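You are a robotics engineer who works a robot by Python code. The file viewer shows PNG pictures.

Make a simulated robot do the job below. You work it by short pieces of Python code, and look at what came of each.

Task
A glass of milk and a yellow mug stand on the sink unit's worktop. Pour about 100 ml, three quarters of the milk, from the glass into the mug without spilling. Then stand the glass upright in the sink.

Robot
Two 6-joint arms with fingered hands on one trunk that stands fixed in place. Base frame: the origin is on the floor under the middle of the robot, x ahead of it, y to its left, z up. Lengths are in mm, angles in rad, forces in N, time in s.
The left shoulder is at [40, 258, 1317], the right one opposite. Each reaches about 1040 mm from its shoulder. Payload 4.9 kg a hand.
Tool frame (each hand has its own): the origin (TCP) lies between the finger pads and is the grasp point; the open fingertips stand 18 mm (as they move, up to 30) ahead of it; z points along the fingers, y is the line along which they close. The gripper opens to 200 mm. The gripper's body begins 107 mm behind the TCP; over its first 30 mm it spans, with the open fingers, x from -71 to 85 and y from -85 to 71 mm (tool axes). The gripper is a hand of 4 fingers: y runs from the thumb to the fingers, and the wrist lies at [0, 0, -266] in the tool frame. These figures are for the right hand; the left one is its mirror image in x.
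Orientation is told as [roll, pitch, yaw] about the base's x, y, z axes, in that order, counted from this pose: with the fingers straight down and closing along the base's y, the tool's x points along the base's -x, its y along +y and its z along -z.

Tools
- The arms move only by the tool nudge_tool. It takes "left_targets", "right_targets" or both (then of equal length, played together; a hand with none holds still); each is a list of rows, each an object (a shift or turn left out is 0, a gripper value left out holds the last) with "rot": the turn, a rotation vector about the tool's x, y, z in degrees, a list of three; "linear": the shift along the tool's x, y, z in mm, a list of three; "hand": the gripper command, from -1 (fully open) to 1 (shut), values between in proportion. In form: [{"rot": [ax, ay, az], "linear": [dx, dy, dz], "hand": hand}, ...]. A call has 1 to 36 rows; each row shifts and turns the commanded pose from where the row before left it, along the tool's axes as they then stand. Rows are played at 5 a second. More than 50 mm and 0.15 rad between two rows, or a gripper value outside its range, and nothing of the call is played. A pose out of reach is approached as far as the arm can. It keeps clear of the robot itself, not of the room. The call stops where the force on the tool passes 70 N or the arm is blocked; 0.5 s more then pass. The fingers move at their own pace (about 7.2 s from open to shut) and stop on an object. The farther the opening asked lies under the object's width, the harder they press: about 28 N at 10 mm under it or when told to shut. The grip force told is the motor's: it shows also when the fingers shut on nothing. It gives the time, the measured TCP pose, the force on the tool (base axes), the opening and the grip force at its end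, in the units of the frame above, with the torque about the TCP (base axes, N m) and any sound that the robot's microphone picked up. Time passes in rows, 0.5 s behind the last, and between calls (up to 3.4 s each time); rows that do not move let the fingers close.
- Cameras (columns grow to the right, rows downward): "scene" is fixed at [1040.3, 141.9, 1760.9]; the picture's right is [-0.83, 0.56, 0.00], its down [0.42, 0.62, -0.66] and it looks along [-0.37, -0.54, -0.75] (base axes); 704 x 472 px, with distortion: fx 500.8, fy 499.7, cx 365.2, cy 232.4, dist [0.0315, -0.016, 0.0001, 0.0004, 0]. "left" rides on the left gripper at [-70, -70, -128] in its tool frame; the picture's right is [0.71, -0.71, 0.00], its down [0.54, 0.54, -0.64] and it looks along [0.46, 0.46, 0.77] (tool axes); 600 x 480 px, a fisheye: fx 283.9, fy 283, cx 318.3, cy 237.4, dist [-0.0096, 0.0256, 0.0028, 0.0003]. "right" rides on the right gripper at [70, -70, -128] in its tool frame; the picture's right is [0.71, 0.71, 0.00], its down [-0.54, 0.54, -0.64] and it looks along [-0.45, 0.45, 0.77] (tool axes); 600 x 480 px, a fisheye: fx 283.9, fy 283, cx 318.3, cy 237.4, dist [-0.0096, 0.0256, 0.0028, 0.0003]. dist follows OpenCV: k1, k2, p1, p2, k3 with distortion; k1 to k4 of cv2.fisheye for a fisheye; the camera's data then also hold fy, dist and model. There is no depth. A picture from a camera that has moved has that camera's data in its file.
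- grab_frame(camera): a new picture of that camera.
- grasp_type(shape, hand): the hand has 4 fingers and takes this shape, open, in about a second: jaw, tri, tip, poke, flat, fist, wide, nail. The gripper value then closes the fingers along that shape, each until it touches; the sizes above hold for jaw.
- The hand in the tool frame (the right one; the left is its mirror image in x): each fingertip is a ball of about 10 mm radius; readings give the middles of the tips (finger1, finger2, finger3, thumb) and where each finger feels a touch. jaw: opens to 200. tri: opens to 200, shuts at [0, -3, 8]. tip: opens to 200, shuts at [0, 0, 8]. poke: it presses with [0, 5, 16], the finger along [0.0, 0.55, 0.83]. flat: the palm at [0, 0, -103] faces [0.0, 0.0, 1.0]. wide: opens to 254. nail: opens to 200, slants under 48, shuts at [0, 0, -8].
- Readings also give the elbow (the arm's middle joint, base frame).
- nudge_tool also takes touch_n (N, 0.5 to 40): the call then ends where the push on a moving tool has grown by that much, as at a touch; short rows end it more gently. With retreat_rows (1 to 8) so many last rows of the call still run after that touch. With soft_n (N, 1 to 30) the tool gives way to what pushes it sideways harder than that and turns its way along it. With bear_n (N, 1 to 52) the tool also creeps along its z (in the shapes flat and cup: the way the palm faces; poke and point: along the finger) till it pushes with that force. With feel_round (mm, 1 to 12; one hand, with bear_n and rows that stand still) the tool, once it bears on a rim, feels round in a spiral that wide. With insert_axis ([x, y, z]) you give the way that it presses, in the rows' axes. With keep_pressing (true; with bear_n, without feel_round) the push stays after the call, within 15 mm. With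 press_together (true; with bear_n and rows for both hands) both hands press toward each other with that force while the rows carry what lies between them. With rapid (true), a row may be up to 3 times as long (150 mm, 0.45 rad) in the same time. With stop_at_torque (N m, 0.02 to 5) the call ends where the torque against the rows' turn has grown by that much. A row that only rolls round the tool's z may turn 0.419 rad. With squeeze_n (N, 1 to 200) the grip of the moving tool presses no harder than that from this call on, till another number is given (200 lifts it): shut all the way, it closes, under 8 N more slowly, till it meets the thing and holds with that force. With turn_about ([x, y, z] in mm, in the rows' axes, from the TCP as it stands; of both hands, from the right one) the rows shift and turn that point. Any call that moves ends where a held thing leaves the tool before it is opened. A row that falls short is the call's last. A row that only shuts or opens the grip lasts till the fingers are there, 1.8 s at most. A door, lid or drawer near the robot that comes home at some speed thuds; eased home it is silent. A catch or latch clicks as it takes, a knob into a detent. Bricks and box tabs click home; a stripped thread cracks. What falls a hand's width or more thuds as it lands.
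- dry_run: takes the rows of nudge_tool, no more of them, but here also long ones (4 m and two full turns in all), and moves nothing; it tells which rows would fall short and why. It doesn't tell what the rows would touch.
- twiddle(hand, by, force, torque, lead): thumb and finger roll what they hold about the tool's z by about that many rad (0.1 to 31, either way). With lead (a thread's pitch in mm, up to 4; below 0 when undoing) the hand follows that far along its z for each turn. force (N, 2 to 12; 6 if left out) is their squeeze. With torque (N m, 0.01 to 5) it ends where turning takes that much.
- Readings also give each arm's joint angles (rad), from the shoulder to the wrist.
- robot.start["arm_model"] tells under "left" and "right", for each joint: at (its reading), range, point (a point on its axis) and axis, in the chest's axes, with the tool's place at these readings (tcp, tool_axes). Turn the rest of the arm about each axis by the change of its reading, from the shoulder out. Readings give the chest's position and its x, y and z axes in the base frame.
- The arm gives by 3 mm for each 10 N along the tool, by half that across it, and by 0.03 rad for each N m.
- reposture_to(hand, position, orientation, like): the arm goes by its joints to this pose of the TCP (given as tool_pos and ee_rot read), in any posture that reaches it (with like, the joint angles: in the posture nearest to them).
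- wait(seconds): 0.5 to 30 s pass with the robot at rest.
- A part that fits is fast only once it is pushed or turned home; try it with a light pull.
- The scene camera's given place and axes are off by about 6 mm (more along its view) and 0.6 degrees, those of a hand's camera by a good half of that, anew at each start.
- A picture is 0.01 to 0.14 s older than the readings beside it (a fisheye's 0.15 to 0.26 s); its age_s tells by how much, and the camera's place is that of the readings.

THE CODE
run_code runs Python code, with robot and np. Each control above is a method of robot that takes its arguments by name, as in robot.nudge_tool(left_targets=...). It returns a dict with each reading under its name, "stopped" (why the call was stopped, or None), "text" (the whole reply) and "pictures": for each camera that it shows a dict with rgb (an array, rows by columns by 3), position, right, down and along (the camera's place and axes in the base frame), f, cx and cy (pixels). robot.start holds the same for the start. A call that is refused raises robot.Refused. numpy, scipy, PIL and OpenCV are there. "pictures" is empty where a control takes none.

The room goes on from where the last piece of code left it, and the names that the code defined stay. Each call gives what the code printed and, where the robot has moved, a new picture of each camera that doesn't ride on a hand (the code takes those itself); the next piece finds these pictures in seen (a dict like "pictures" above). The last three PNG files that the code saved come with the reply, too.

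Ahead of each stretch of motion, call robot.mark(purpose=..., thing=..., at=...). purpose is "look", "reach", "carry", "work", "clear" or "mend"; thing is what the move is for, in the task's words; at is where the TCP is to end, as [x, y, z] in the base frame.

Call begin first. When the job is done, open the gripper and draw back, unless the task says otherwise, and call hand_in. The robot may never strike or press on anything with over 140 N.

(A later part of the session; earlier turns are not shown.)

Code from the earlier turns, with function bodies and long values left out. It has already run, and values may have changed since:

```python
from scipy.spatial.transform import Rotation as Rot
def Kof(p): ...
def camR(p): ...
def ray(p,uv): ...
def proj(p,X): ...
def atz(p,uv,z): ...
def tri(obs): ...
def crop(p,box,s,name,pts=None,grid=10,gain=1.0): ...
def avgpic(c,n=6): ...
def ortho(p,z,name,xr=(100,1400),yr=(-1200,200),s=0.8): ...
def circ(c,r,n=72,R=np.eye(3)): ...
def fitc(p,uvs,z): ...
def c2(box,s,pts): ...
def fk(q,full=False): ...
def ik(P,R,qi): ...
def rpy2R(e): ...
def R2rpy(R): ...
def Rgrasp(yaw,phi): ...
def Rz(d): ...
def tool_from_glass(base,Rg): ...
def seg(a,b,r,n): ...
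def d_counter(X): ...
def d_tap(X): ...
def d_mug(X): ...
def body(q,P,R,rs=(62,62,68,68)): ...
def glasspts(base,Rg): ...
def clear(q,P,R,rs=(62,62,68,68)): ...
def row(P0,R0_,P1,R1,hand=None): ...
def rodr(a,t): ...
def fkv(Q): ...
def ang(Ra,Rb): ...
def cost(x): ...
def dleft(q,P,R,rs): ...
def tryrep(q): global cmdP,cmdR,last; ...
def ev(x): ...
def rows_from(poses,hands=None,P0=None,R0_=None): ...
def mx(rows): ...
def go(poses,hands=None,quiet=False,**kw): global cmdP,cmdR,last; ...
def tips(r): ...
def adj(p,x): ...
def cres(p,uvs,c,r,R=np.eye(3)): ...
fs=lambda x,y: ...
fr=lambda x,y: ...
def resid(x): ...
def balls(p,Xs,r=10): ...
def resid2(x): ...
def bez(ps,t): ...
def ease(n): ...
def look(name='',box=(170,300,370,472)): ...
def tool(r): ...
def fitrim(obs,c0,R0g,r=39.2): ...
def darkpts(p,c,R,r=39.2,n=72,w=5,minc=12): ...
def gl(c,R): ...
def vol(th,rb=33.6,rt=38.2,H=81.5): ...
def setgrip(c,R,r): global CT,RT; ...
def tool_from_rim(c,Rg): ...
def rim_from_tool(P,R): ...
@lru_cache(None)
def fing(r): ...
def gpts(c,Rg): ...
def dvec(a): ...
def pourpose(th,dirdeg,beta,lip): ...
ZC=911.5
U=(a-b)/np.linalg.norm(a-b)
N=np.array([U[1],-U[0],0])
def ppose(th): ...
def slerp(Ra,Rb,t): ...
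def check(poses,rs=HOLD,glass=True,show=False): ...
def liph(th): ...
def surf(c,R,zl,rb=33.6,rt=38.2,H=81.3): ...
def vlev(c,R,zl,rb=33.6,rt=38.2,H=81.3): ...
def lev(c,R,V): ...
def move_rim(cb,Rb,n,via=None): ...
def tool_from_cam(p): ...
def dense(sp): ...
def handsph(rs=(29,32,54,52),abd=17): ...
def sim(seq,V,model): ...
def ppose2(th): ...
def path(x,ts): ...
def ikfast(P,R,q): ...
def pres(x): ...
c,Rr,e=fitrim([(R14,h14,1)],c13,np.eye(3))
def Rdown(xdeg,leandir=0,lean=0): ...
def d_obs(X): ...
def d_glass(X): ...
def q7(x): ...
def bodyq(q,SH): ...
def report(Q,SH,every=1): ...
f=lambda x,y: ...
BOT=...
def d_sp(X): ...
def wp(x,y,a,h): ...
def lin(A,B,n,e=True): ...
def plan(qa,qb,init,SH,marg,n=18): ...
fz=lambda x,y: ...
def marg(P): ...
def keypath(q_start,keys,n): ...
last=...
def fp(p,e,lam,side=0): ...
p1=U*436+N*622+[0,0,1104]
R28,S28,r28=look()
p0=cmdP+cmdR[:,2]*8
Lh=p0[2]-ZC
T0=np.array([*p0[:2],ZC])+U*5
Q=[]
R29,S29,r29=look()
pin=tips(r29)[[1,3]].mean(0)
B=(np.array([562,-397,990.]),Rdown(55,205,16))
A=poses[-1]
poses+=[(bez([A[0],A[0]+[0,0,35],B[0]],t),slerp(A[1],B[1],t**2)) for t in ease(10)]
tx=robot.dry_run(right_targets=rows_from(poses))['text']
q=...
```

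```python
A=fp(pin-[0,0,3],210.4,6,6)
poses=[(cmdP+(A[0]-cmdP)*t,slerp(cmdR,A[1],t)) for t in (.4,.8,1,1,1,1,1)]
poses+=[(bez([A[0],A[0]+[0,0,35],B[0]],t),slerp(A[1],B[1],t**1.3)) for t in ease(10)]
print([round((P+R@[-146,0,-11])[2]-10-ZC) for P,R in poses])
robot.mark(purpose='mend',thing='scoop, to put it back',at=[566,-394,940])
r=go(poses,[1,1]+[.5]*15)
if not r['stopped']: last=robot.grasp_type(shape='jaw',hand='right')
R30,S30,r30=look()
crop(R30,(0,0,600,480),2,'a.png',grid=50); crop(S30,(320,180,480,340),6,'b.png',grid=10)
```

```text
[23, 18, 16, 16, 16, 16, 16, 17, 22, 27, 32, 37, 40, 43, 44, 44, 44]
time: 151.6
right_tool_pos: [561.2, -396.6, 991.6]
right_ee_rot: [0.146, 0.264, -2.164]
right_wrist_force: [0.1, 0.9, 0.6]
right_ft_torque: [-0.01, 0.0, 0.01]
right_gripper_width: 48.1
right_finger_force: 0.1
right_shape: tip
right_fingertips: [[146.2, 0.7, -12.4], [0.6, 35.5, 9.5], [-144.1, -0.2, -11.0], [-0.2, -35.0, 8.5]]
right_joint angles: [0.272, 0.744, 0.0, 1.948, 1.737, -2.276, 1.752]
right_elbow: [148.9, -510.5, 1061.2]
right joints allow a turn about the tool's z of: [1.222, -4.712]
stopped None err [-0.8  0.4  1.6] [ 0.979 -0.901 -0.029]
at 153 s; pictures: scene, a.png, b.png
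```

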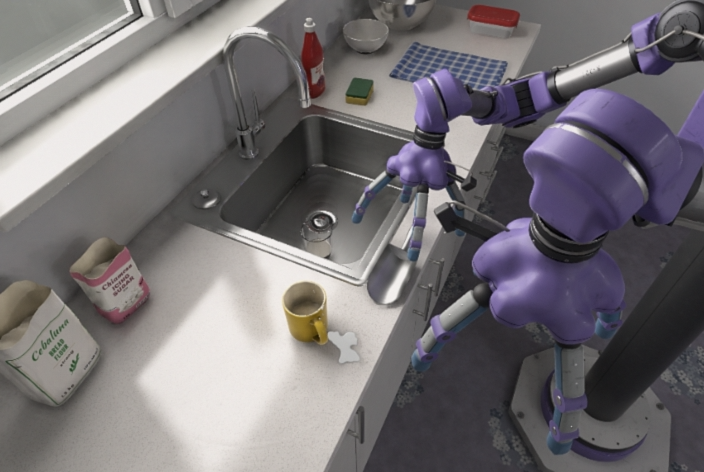

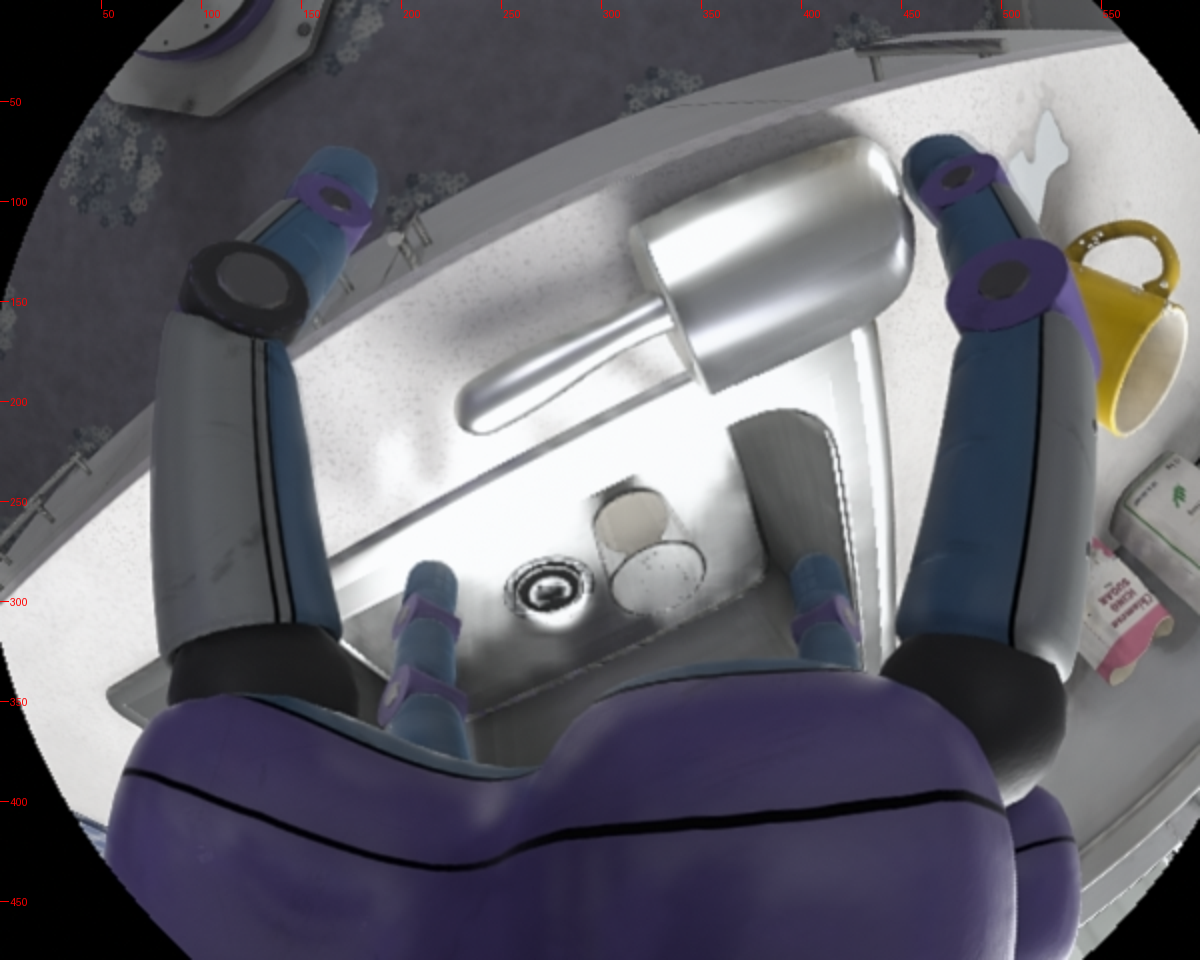

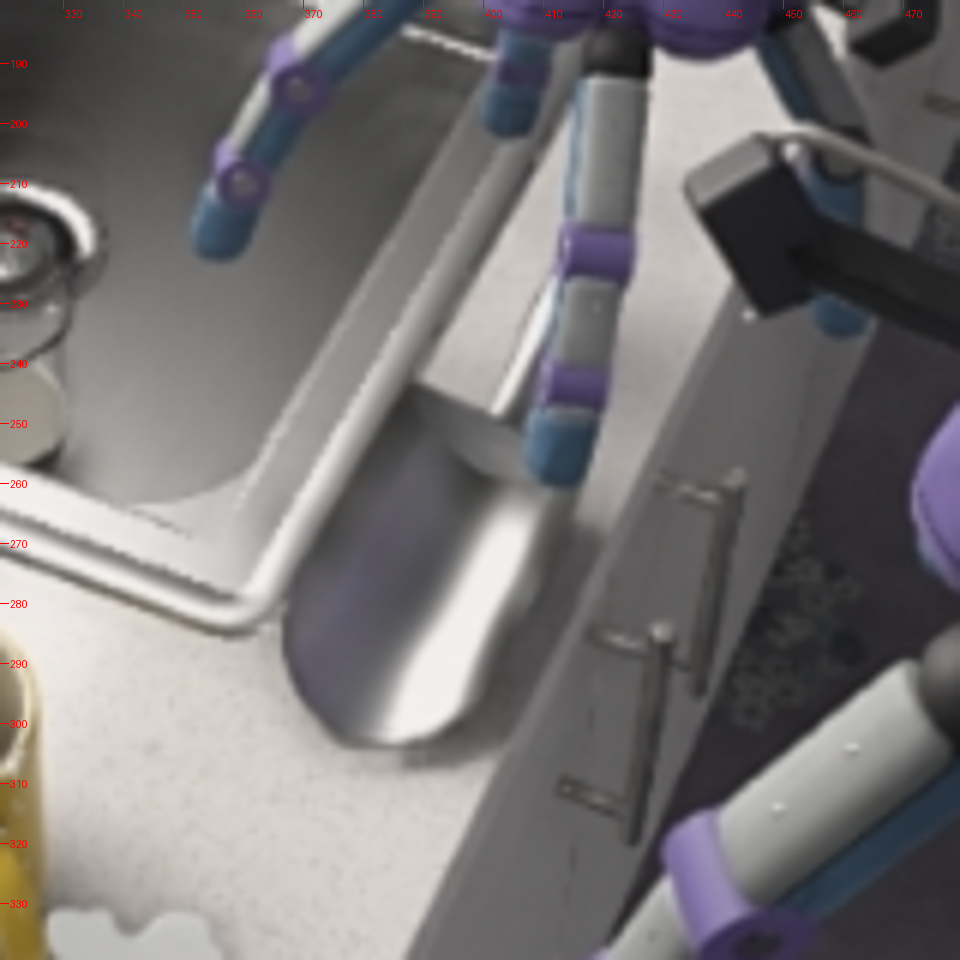

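```python
cmdP,cmdR=tool(last)
print('corner',tri([(R30,(356,197)),(S30,(388.3,243))]),'tip',tri([(S30,(383,303.3)),(R30,(451,92))]))
E=atz(R30,(238,206),937.5); Bs=atz(R30,(331,156),931.5); print(E,Bs,np.linalg.norm(E-Bs),proj(S30,[E,Bs]))
SD=np.degrees(np.arctan2(*(Bs-E)[[1,0]])); ax=(E-Bs)/np.linalg.norm(E-Bs); GP=Bs+ax*40; print(SD,GP)
RP=Rdown(SD+45,SD+180,9); PP_=GP-RP[:,2]*8-[0,0,1]; qp,e=ik(PP_,RP,np.array(last['right_joint angles'])); print(PP_,qp,e)
dS=dvec(SD); lS=dvec(SD+90)
SCP=np.array([Bs*[1,1,0]+dS*a+lS*b+[0,0,ZC+h] for a in (0,40,80,115) for b,h in ((-35,27),(-25,8),(0,0),(25,8),(35,27))]+[Bs*[1,1,0]+dS*128+[0,0,ZC],E+ax*9,E-[0,0,9],E+lS*9,E-lS*9])
SCT=(SCP-PP_)@RP; Bs0=np.array([238,-876.7,931.5]); BT=(Bs-PP_)@RP
OBS=BOT
for sh,su,yaw,ln in [(18,8,117,14),(18,8,117,17),(20,14,117,15),(22,14,117,17),(22,14,110,17),(25,18,112,16),(15,5,108,18)]:
    R=Rdown(yaw+45,yaw+180+10,ln); P=Bs0+dvec(117)*sh+U*su-R@BT; P[2]+=ZC-(P+SCT@R.T)[:,2].min()
    q,e=ik(P,R,[.2,1.3,0,.7,1.8,-1.6,-1.5]); X,rad=body(q,P,R,(38,)*4); SS=handsph((38,)*4,abd=0); X=P+SS[:,:3]@R.T
    print(sh,su,yaw,ln,P.round(),q,round(e,1),'sponge',(d_sp(X)-SS[:,3]).min().round(),d_sp(P+SCT@R.T).min().round(),'bottle',(d_obs(X)-SS[:,3]).min().round(),'counter',(X[:,2]-SS[:,3]-ZC).min().round())
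```

```text
corner (array([ 608.529, -404.436,  947.749]), [0.7, 0.7]) tip (array([ 696.197, -303.701,  918.695]), [2.6, 2.6])
[ 520.676 -418.64   937.5  ] [ 588.691 -378.679  931.5  ] 79.1134570641471 [[416.064 224.784]
 [402.432 251.197]]
30.43561884697885 [ 554.302 -398.883  934.534]
[ 553.223 -399.517  941.435] [ 0.296  0.58   0.     1.849  1.722 -2.537  1.467] 1.048433655053729e-06
18 8 117 14 [ 256. -894.  938.] [-0.252  1.493  0.     0.742  2.353 -1.937 -1.484] 0.0 sponge -12.0 6.0 bottle 87.0 counter 5.0
18 8 117 17 [ 256. -894.  936.] [ 0.224  1.315  0.     0.596  2.042 -2.241 -1.387] 0.0 sponge -17.0 7.0 bottle 72.0 counter 1.0
20 14 117 15 [ 260. -889.  937.] [-0.09   1.428  0.     0.726  2.251 -2.048 -1.418] 0.0 sponge -14.0 7.0 bottle 82.0 counter 4.0
22 14 117 17 [ 260. -887.  936.] [ 0.131  1.342  0.     0.652  2.119 -2.208 -1.366] 0.0 sponge -15.0 9.0 bottle 74.0 counter 1.0
22 14 110 17 [ 255. -889.  936.] [ 0.109  1.354  0.     0.626  2.16  -2.187 -1.286] 0.0 sponge -16.0 13.0 bottle 78.0 counter 1.0
25 18 112 16 [ 258. -884.  936.] [-0.109  1.432  0.     0.718  2.296 -2.057 -1.338] 0.0 sponge -13.0 13.0 bottle 83.0 counter 3.0
15 5 108 18 [ 249. -901.  935.] [ 0.452  1.266  0.     0.425  1.88  -2.294 -1.319] 0.0 sponge -19.0 10.0 bottle 74.0 counter 0.0
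at 153 s; pictures: none, as the robot has not moved
```

```python
SS=handsph((34,)*4,abd=0); res=[]
REF=np.array([Bs0+dvec(117)*a for a in (-85,0,40,128)])
for go_,pl in ((32,13),):
    GP=Bs+ax*go_; RP=Rdown(SD+45,SD+180,pl); PP_=GP-RP[:,2]*8-[0,0,1]; SCT=(SCP-PP_)@RP; BT=(Bs-PP_)@RP; RF=(np.array([Bs+dS*a for a in (-85,0,40,128)])-PP_)@RP
    for sh in (15,20,25,28):
      for su in (-16,-8,0,8):
        for yaw in (107,112,117,122):
          for ld in (-5,5,15,25):
            for ln in (17,20,23):
                R=Rdown(yaw+45,yaw+180+ld,ln); P=Bs0+dvec(117)*sh+U*su-R@BT; P[2]+=ZC-(P+SCT@R.T)[:,2].min()
                X=P+SS[:,:3]@R.T; sp=(d_sp(X)-SS[:,3]).min(); co=(X[:,2]-SS[:,3]-ZC).min(); disp=np.linalg.norm((P+RF@R.T-REF)[:,:2],axis=1).max()
                W=P-266*R[:,2]-[39.3,-258.5,1316.5]; tor=np.hypot(np.hypot(W[0],W[2])-37,-W[1]-373)
                if sp>-5 and co>1 and disp<33 and tor>404 and np.linalg.norm(W)<768: res.append((round(sp,1),round(disp),round(co),round(tor),round(np.linalg.norm(W)),sh,su,yaw,ld,ln))
res.sort(key=lambda r:-r[0]); print(np.array(res[:25]))
ortho(S30,ZC,'a.png',(80,480),(-1050,-650),2)
```

```text
[[  3.7  32.    3.  408.  761.   28.  -16.  117.   -5.   20. ]
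 [  3.1  32.    3.  409.  758.   28.   -8.  122.   -5.   20. ]
 [  2.2  29.    3.  408.  760.   28.   -8.  117.   -5.   20. ]
 [  1.8  29.    3.  411.  764.   25.  -16.  117.   -5.   20. ]
 [  1.8  32.    3.  406.  760.   28.   -8.  112.   -5.   20. ]
 [  1.7  32.    3.  409.  759.   28.  -16.  117.    5.   20. ]
 [  1.6  30.    3.  409.  757.   28.    0.  122.   -5.   20. ]
 [  1.3  30.    3.  412.  761.   25.   -8.  122.   -5.   20. ]
 [  1.1  32.    3.  409.  755.   28.   -8.  122.    5.   20. ]
 [  0.8  29.    3.  408.  758.   28.    0.  117.   -5.   20. ]
 [  0.5  26.    3.  411.  763.   25.   -8.  117.   -5.   20. ]
 [  0.5  32.    2.  408.  754.   28.  -16.  117.   15.   20. ]
 [  0.5  30.    3.  406.  758.   28.    0.  112.   -5.   20. ]
 [  0.1  29.    3.  409.  757.   28.   -8.  117.    5.   20. ]
 [  0.1  33.    2.  407.  749.   28.   -8.  122.   15.   20. ]
 [  0.   30.    3.  409.  763.   25.   -8.  112.   -5.   20. ]
 [  0.   32.    2.  404.  746.   28.  -16.  117.   25.   20. ]
 [ -0.3  29.    3.  412.  762.   25.  -16.  117.    5.   20. ]
 [ -0.3  27.    3.  412.  760.   25.    0.  122.   -5.   20. ]
 [ -0.4  32.    3.  416.  768.   20.  -16.  122.   -5.   20. ]
 [ -0.5  32.    3.  408.  759.   28.   -8.  112.    5.   20. ]
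 [ -0.5  30.    3.  410.  753.   28.    0.  122.    5.   20. ]
 [ -0.6  30.    7.  407.  758.   15.  -16.  122.   -5.   17. ]
 [ -0.8  30.    3.  412.  758.   25.   -8.  122.    5.   20. ]
 [ -0.9  30.    3.  408.  756.   28.    8.  117.   -5.   20. ]]
at 153 s; pictures: a.png
```

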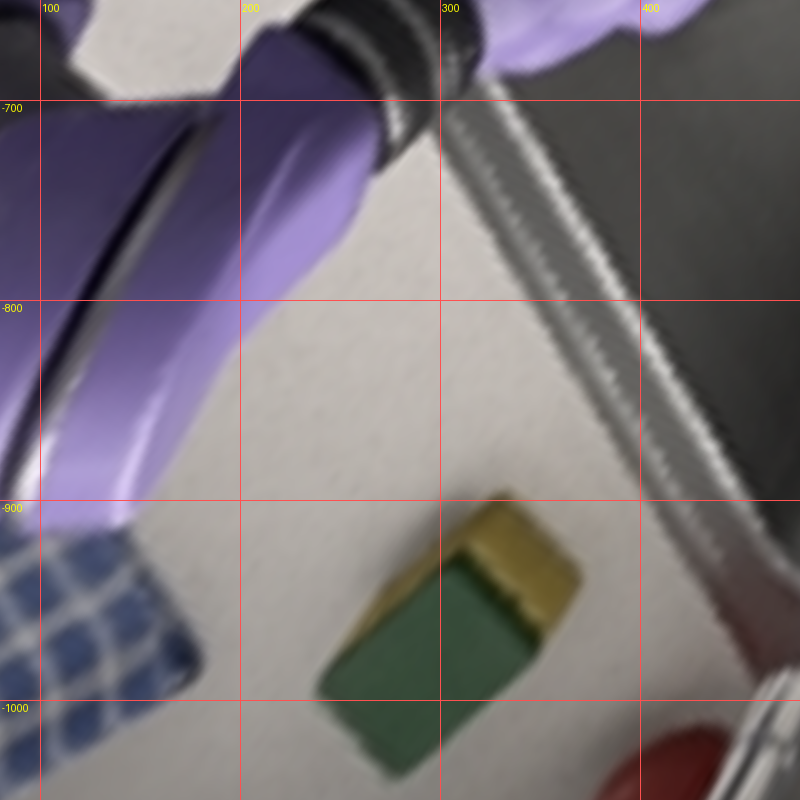

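```python
GP=Bs+ax*41; RP=Rdown(SD+45,SD+180,12); PP_=GP-RP[:,2]*8-[0,0,1.5]
poses=[(bez([cmdP,PP_+[-6,-4,45],PP_+[-5,-3,38],PP_],t),slerp(cmdR,RP,min(1,t*1.3))) for t in ease(30)]
tx=robot.dry_run(right_targets=rows_from(poses))['text']; print(tx)
if tx.startswith('every row'):
    robot.mark(purpose='mend',thing='scoop, to put it back',at=PP_.tolist())
    go(poses,0.52)
R31,S31,r31=look(); print((tips(r31)-GP)@np.c_[dS,lS,[0,0,1]])
crop(R31,(150,80,480,340),4,'a.png',grid=50,pts=proj(R31,np.linspace(E,Bs,10)))
```

```text
every row is in reach
right fingertips at the last pose, as now bent (base frame): [[580.0, -295.0, 950.0], [658.0, -428.0, 951.0], [528.0, -507.0, 918.0], [448.0, -372.0, 917.0]]
time: 158.8
right_tool_pos: [551.6, -400.8, 941.4]
right_ee_rot: [0.153, 0.147, -1.813]
right_wrist_force: [-0.2, 0.8, 0.1]
right_ft_torque: [0.02, 0.01, 0.01]
right_gripper_width: 49.4
right_finger_force: 0.0
right_shape: jaw
right_fingertips: [[34.1, -0.6, 8.3], [0.0, 34.1, 7.4], [-33.9, 0.7, 8.0], [-0.1, -33.5, 8.0]]
right_joint angles: [0.246, 0.649, 0.0, 1.885, 1.676, -2.361, 1.375]
right_elbow: [145.0, -483.9, 1036.0]
right joints allow a turn about the tool's z of: [1.571, -4.363]
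stopped None err [-0.409 -0.569  0.465] [-0.083 -0.202  0.022]
[[ 22.59   24.253   3.58 ]
 [ 22.834 -24.393   4.697]
 [-23.565 -24.796  -5.891]
 [-23.86   23.286  -6.096]]
at 159 s; pictures: scene, a.png
```

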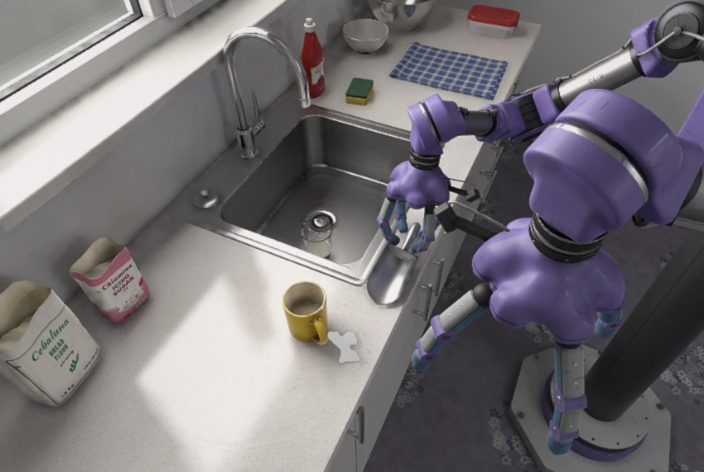

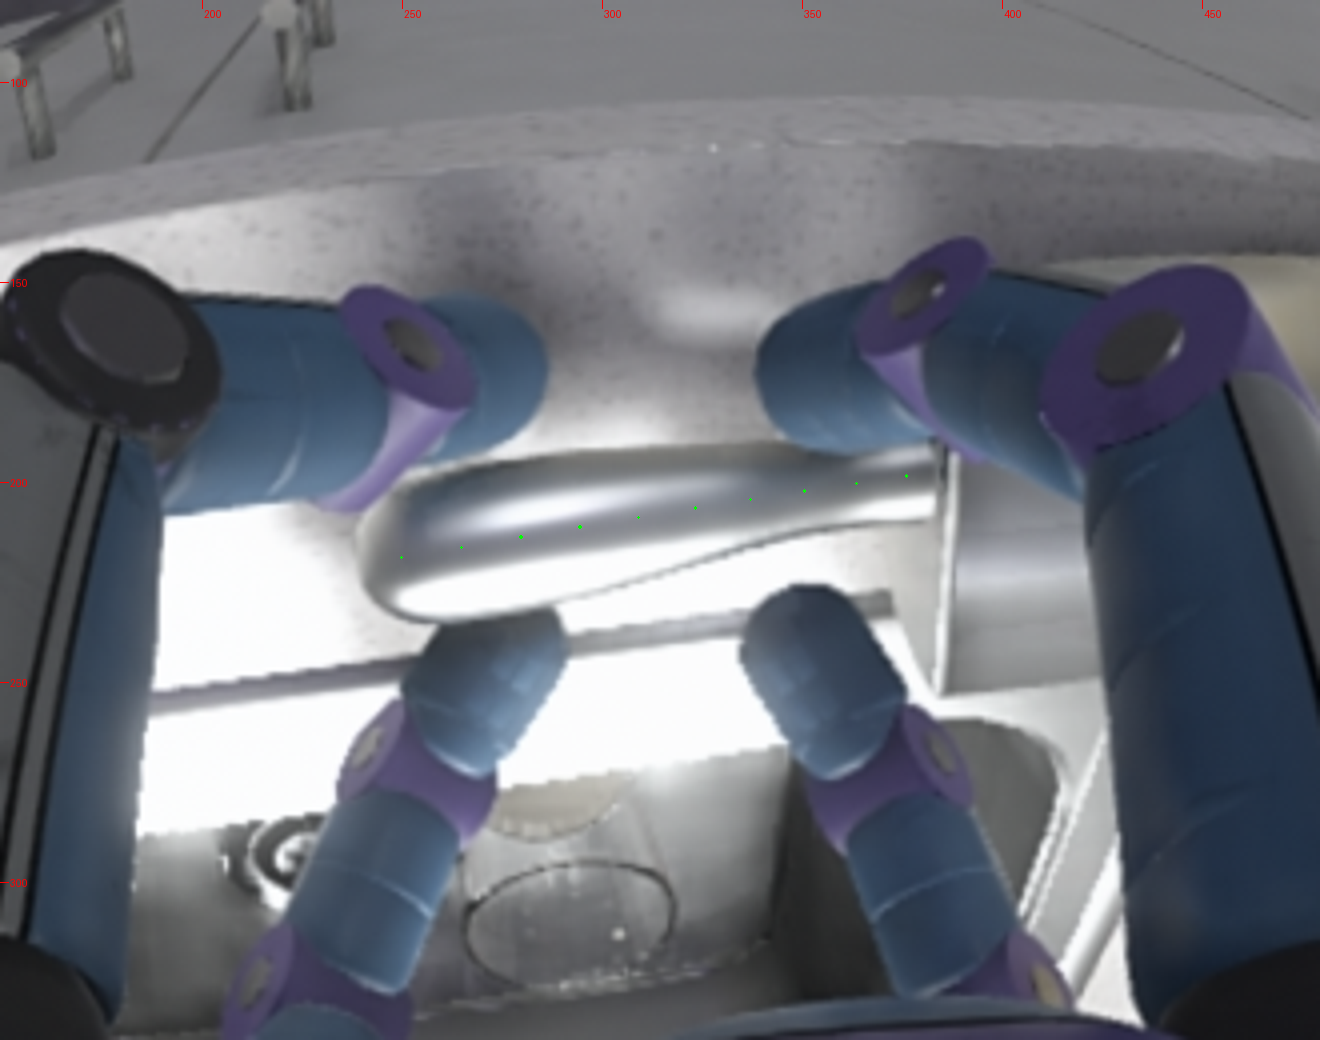

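```python
E2,e=tri([(R31,(252,216)),(R30,(238,206))]); B2,e2=tri([(R31,(379,200)),(R30,(331,156))]); print(E2,e,B2,e2)
zc=np.clip((E2[2]+B2[2])/2,GP[2]-1,GP[2]+4); GP2=GP.copy(); GP2[2]=zc
RP=Rdown(SD+45,SD+180,6); PP_=GP2-RP[:,2]*8-[0,0,2]
poses=lin((cmdP,cmdR),(PP_,RP),4); poses+=[poses[-1]]*6
tx=robot.dry_run(right_targets=rows_from(poses))['text']; print(tx,ik(PP_,RP,np.array(last['right_joint angles'])))
robot.mark(purpose='mend',thing='scoop, to put it back',at=PP_.tolist())
r=go(poses,[.52,.52,.55,.58]+[1]*6,squeeze_n=22)
rg=r; Rg32,_,_=look()
B=(PP_+[0,0,24],Rot.from_rotvec(np.cross([0,0,1],dvec(SD+180))*np.radians(5)).as_matrix()@RP)
go(lin((cmdP,cmdR),B,6)+[B]*3)
R32,S32,r32=look()
crop(Rg32,(150,40,560,340),3,'a.png',grid=50);crop(R32,(150,40,560,340),3,'b.png',grid=50); crop(S32,(320,180,480,340),6,'c.png',grid=10)
```

```text
[ 521.175 -418.36   935.982] [1.0, 1.0] [ 585.946 -376.567  938.295] [0.1, 0.1]
every row is in reach
right fingertips at the last pose, as now bent (base frame): [[562.0, -367.0, 939.0], [587.0, -409.0, 939.0], [546.0, -433.0, 934.0], [521.0, -392.0, 934.0]] (array([ 0.335,  0.532,  0.   ,  1.821,  1.806, -2.722,  1.591]), np.float64(3.8510840012434866e-06))
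time: 162.1
right_tool_pos: [554.0, -400.6, 943.9]
right_ee_rot: [0.079, 0.078, -1.823]
right_wrist_force: [-0.1, -0.2, 0.3]
right_mean force: [-0.15, -0.05, -0.08]
right_ft_torque: [-0.06, 0.02, 0.01]
right_gripper_width: 39.9
right_finger_force: 0.1
right_shape: jaw
right_fingertips: [[30.9, 0.1, 8.9], [0.0, 31.4, 8.0], [-30.8, 0.5, 8.6], [-0.5, -31.0, 9.5]]
right_joint angles: [0.332, 0.541, 0.0, 1.824, 1.794, -2.697, 1.573]
right_elbow: [173.6, -448.2, 1027.6]
right joints allow a turn about the tool's z of: [1.396, -4.538]
stopped None err [ 1.278 -0.788  0.805] [ 0.154 -0.324 -0.064]
time: 164.7
right_tool_pos: [552.4, -402.0, 968.6]
right_ee_rot: [0.139, 0.135, -1.812]
right_wrist_force: [0.5, -0.2, 0.4]
right_mean force: [-0.19, 0.44, -0.15]
right_ft_torque: [0.0, -0.01, 0.02]
right_gripper_width: 39.9
right_finger_force: 0.1
right_shape: jaw
right_fingertips: [[30.9, 0.1, 8.9], [0.0, 31.4, 8.0], [-30.8, 0.5, 8.6], [-0.5, -31.0, 9.5]]
right_joint angles: [0.302, 0.648, 0.0, 1.888, 1.791, -2.506, 1.491]
right_elbow: [159.4, -481.5, 1041.7]
right joints allow a turn about the tool's z of: [1.396, -4.363]
stopped None err [-0.322 -2.188  1.505] [-0.052 -0.128  0.195]
at 165 s; pictures: scene, a.png, b.png, c.png
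```

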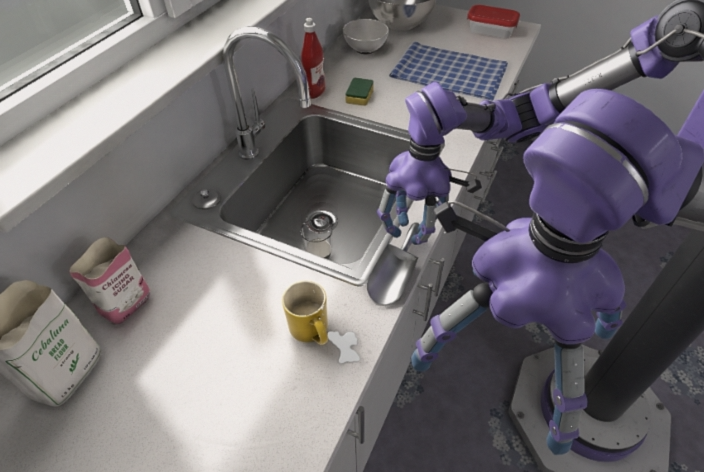

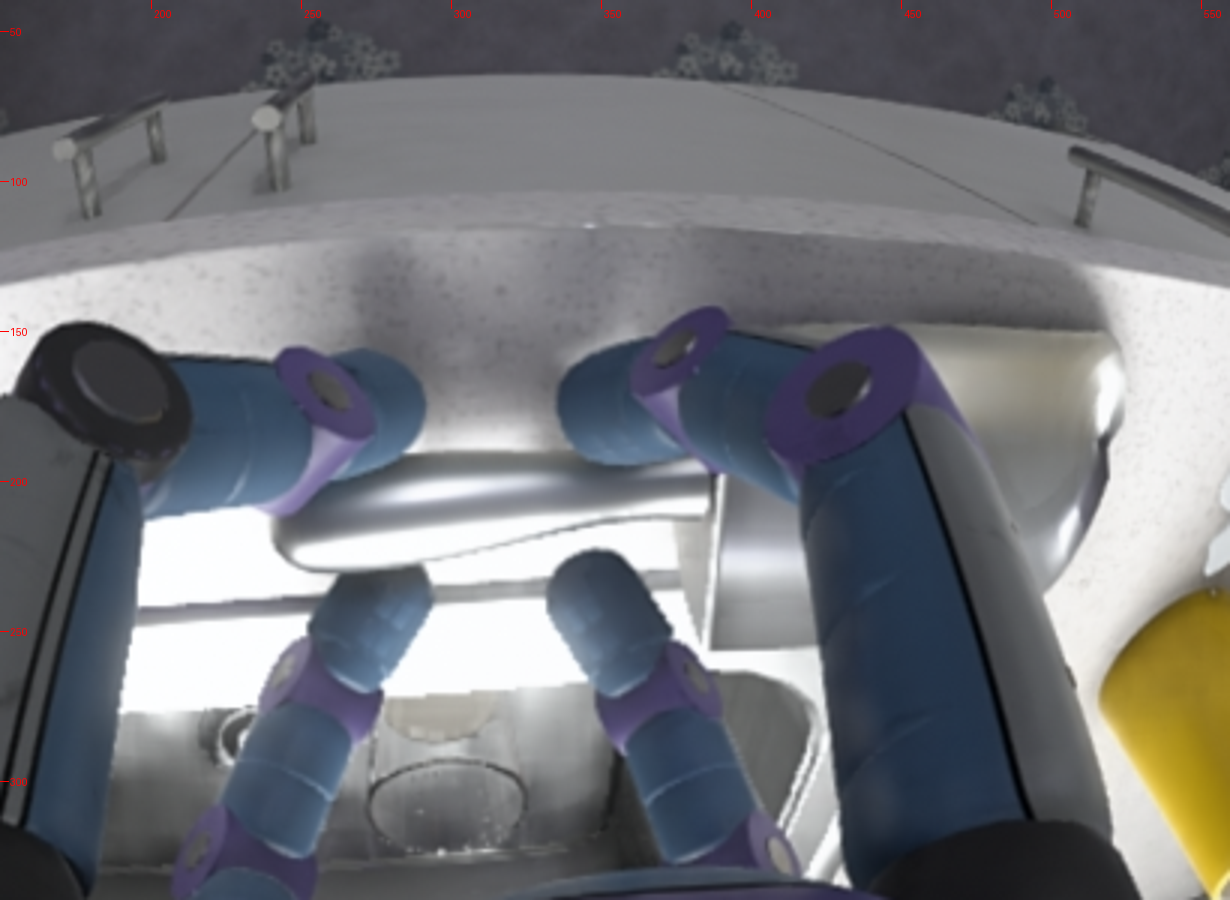

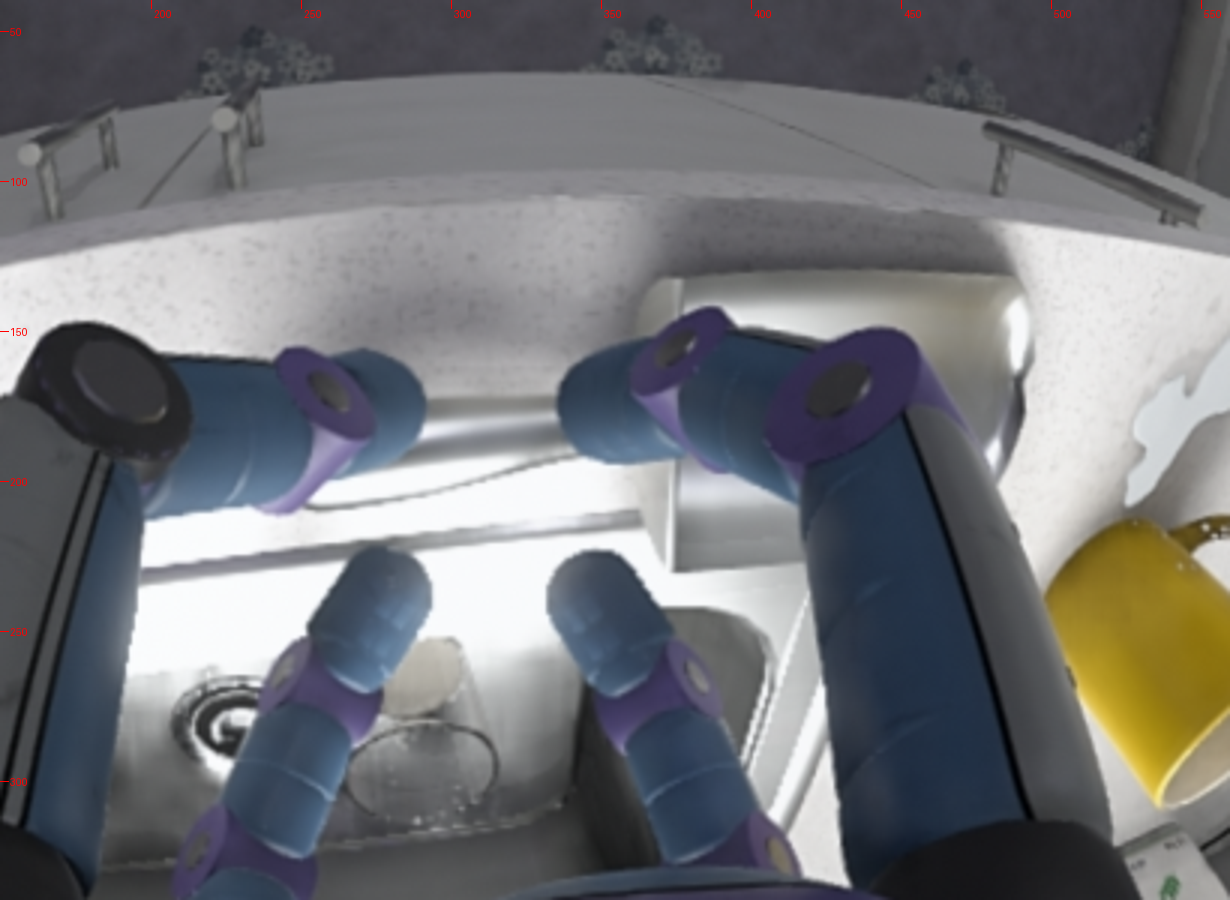

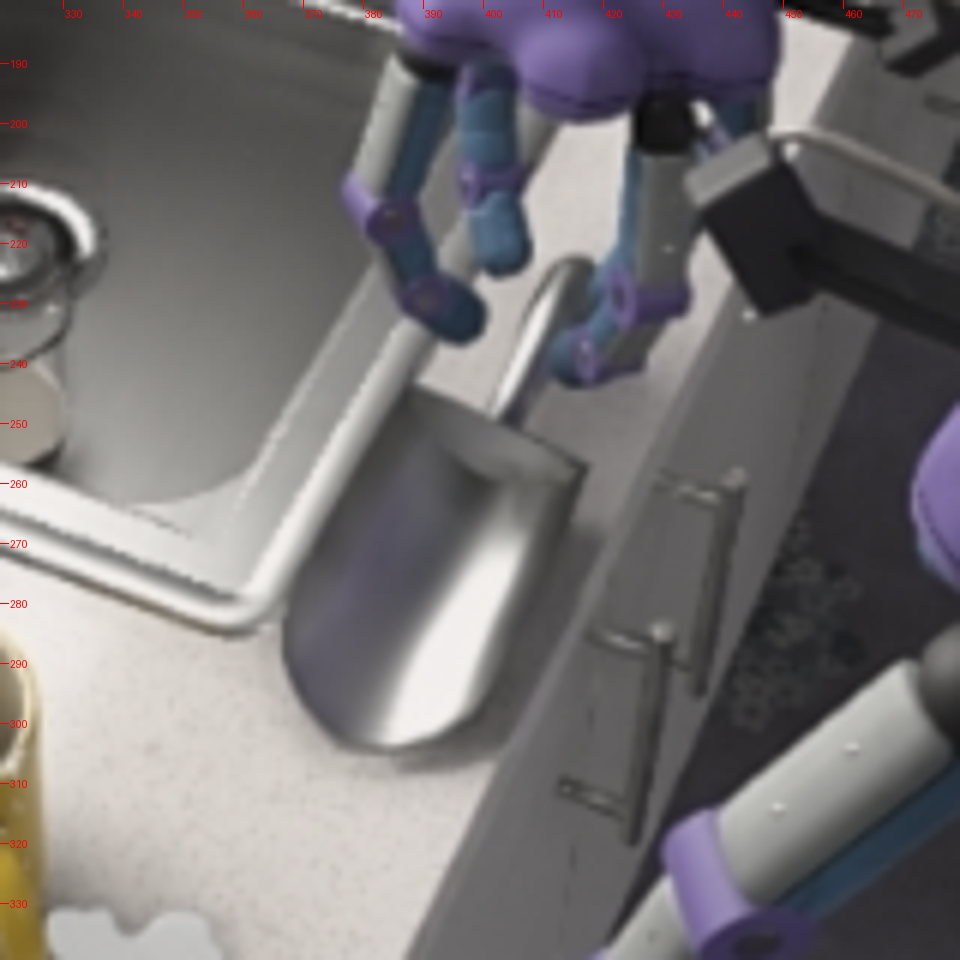

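```python
import inspect
print(last['text'])
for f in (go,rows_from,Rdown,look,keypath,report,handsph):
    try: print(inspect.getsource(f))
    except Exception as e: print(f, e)
print(cmdP,cmdR)
print(PP_,RP)
```

```text
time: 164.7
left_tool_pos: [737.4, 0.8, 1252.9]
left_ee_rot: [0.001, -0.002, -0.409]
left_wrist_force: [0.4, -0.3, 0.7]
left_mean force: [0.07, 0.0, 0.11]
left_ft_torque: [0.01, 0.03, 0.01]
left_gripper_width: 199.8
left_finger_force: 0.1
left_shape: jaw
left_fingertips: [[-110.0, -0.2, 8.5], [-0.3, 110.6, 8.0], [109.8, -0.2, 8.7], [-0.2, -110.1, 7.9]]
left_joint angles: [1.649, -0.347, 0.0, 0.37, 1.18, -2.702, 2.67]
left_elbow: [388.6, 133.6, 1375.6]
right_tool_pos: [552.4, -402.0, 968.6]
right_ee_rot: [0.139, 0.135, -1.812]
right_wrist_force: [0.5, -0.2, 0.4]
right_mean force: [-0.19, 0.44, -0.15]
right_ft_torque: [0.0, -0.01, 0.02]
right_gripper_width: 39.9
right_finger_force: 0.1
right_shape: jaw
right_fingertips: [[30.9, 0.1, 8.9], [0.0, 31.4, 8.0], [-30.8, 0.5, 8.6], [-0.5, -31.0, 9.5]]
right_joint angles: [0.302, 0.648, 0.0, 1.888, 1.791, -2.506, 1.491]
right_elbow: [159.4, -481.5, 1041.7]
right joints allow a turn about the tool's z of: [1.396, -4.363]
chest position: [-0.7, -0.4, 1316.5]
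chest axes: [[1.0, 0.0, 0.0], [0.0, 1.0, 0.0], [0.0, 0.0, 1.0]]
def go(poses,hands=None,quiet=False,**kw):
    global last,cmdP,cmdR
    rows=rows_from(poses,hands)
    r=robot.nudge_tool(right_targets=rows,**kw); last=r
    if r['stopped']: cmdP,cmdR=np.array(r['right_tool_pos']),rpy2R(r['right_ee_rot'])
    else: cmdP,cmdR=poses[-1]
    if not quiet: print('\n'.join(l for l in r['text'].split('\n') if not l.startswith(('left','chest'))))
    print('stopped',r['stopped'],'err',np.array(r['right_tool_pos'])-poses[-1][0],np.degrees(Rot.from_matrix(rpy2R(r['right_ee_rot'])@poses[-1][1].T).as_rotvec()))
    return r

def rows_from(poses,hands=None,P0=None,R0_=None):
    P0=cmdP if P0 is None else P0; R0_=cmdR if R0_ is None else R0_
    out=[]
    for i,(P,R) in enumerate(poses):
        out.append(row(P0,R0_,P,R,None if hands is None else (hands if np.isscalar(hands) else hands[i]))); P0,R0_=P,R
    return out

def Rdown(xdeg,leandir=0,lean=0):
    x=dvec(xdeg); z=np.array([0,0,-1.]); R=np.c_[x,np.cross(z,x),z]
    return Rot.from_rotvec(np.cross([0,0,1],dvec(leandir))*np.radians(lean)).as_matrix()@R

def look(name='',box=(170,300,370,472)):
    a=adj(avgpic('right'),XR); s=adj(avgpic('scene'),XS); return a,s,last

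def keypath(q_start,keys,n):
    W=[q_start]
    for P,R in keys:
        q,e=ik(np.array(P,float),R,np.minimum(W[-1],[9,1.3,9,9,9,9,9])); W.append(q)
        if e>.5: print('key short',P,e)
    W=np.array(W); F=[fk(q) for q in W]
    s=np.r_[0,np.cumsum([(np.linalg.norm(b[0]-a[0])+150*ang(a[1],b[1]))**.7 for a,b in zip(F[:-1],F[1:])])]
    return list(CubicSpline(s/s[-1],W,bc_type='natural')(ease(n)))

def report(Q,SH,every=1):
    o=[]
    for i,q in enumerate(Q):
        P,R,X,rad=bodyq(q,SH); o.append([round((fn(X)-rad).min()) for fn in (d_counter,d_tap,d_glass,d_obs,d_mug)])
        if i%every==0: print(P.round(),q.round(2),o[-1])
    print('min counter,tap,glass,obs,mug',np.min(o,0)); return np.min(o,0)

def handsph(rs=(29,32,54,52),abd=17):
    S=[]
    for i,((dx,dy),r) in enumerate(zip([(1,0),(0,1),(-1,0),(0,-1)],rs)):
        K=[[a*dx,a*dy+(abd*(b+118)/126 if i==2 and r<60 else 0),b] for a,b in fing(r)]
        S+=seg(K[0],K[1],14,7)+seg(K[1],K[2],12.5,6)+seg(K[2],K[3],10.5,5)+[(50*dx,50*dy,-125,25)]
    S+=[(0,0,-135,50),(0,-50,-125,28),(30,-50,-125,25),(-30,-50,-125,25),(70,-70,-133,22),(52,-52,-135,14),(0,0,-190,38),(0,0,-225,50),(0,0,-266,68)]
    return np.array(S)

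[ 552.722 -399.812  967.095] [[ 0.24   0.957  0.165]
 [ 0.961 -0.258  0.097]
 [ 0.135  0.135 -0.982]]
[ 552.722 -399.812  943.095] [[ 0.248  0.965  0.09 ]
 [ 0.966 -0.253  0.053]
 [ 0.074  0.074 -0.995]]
at 165 s; pictures: none, as the robot has not moved
```

```python
a,s,_=look()
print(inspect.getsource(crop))
from PIL import Image
pts=np.array([E,Bs,PP_])
print(proj(s,pts),proj(a,pts))
crop(a,(0,0,600,480),2,'a.png',pts=pts)
c=proj(s,np.array([Bs]))[0]
crop(s,(int(c[0]-100),int(c[1]-75),int(c[0]+100),int(c[1]+75)),5,'s.png',pts=pts)
print(E,Bs,GP,SD)
```

```text
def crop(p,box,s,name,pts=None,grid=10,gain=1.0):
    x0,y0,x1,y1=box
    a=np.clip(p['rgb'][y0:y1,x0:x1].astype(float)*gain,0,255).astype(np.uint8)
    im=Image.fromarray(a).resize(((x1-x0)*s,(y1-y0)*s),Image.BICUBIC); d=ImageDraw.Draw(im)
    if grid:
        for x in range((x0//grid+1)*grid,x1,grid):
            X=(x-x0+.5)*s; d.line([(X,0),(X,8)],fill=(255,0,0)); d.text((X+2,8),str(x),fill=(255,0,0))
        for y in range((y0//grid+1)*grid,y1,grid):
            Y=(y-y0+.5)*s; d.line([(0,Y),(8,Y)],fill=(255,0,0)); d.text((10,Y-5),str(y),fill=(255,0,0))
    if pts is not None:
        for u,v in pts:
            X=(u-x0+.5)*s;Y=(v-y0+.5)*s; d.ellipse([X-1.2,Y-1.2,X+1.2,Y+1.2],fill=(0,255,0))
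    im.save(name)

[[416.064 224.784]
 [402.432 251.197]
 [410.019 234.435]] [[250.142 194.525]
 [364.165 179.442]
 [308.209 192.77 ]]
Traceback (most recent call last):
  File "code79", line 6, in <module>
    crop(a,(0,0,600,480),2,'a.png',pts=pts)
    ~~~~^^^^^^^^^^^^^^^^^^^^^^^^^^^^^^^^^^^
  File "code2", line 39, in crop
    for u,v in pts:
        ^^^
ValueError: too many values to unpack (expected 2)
at 168 s; pictures: none, as the robot has not moved
```

```python
crop(a,(0,0,600,480),2,'a.png',pts=proj(a,pts),grid=50)
c=proj(s,np.array([Bs]))[0]
crop(s,(int(c[0]-100),int(c[1]-75),int(c[0]+100),int(c[1]+75)),5,'s.png',pts=proj(s,pts))
print(E,Bs,GP,SD)
```

```text
[ 520.676 -418.64   937.5  ] [ 588.691 -378.679  931.5  ] [ 553.443 -399.388  934.609] 30.43561884697885
at 168 s; pictures: a.png, s.png
```

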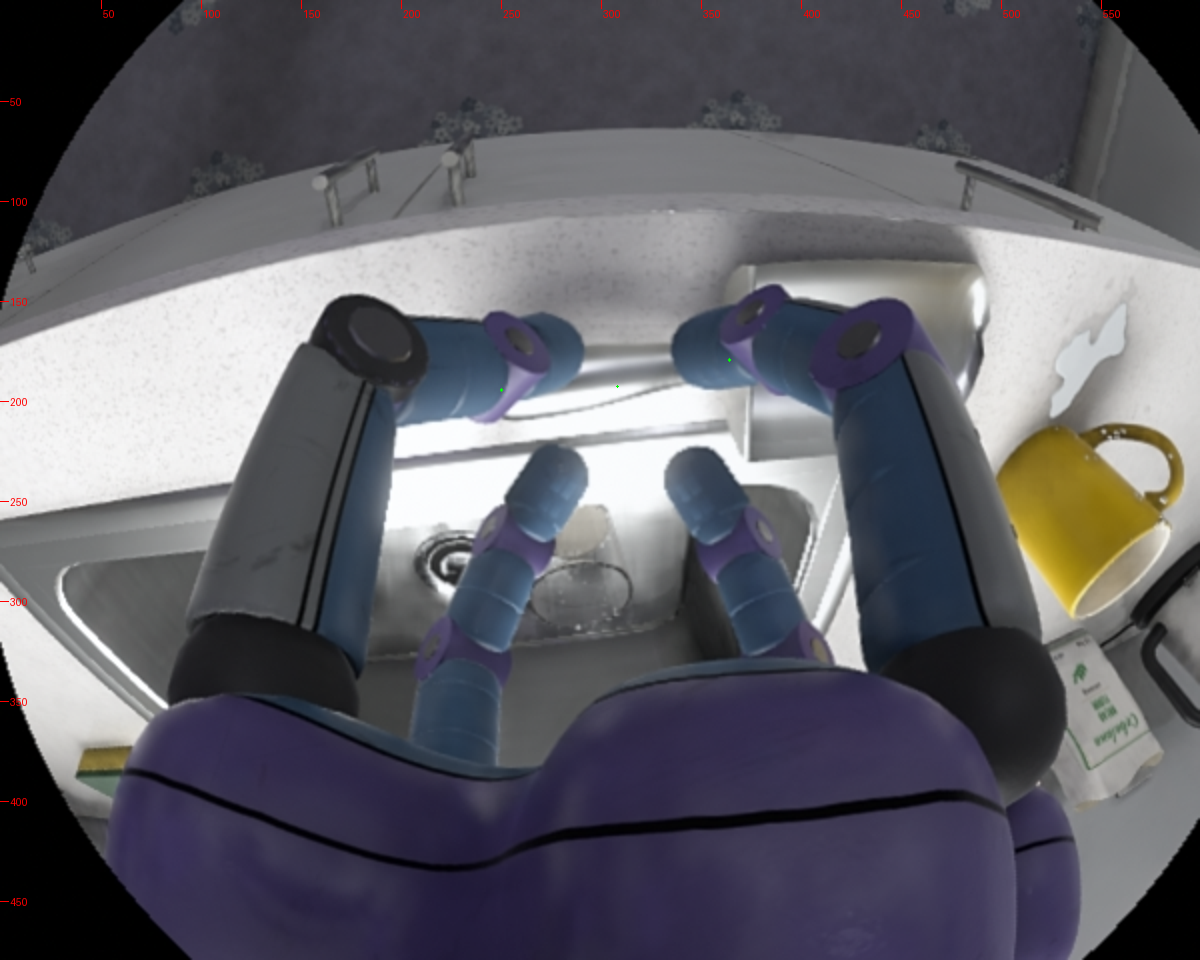

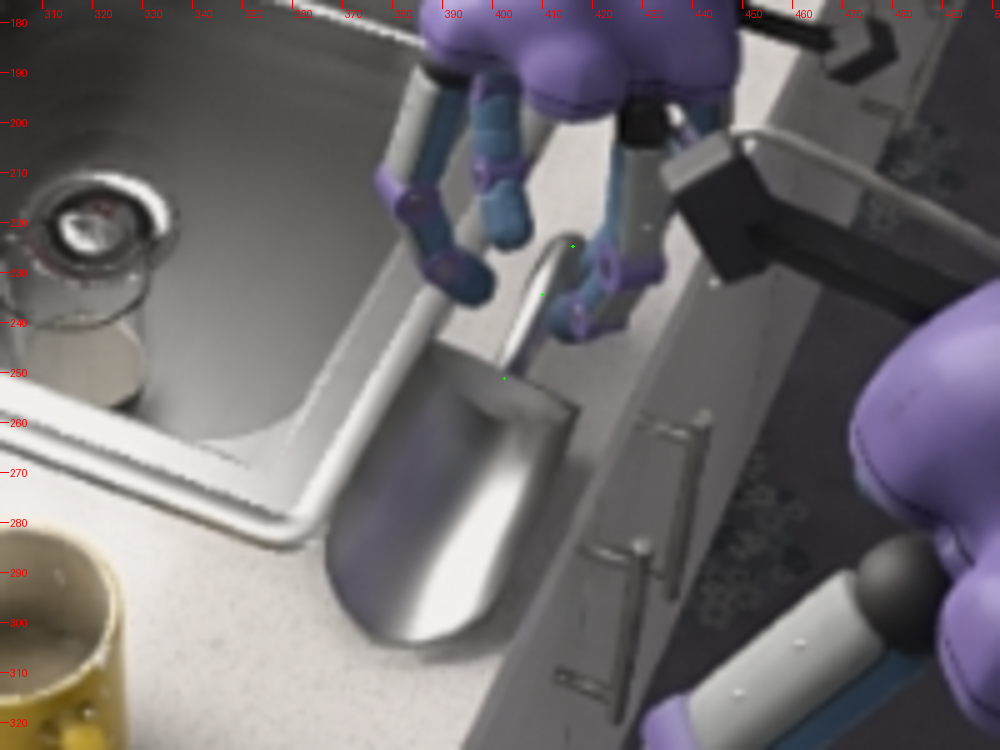

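```python
import linecache
print(rg['text']); print(rg['stopped'])
crop(Rg32,(150,40,560,340),3,'a.png',grid=50)
```

```text
time: 162.1
left_tool_pos: [737.4, 0.8, 1252.9]
left_ee_rot: [0.001, -0.002, -0.409]
left_wrist_force: [-0.4, 0.1, 0.3]
left_mean force: [-0.1, -0.04, 0.07]
left_ft_torque: [-0.02, -0.01, -0.02]
left_gripper_width: 199.8
left_finger_force: 0.0
left_shape: jaw
left_fingertips: [[-110.0, -0.2, 8.5], [-0.3, 110.6, 8.0], [109.8, -0.2, 8.7], [-0.2, -110.1, 7.9]]
left_joint angles: [1.649, -0.347, 0.0, 0.37, 1.18, -2.702, 2.67]
left_elbow: [388.6, 133.6, 1375.6]
right_tool_pos: [554.0, -400.6, 943.9]
right_ee_rot: [0.079, 0.078, -1.823]
right_wrist_force: [-0.1, -0.2, 0.3]
right_mean force: [-0.15, -0.05, -0.08]
right_ft_torque: [-0.06, 0.02, 0.01]
right_gripper_width: 39.9
right_finger_force: 0.1
right_shape: jaw
right_fingertips: [[30.9, 0.1, 8.9], [0.0, 31.4, 8.0], [-30.8, 0.5, 8.6], [-0.5, -31.0, 9.5]]
right_joint angles: [0.332, 0.541, 0.0, 1.824, 1.794, -2.697, 1.573]
right_elbow: [173.6, -448.2, 1027.6]
right joints allow a turn about the tool's z of: [1.396, -4.538]
chest position: [-0.7, -0.4, 1316.5]
chest axes: [[1.0, 0.0, 0.0], [0.0, 1.0, 0.0], [0.0, 0.0, 1.0]]
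None
at 168 s; pictures: a.png
```

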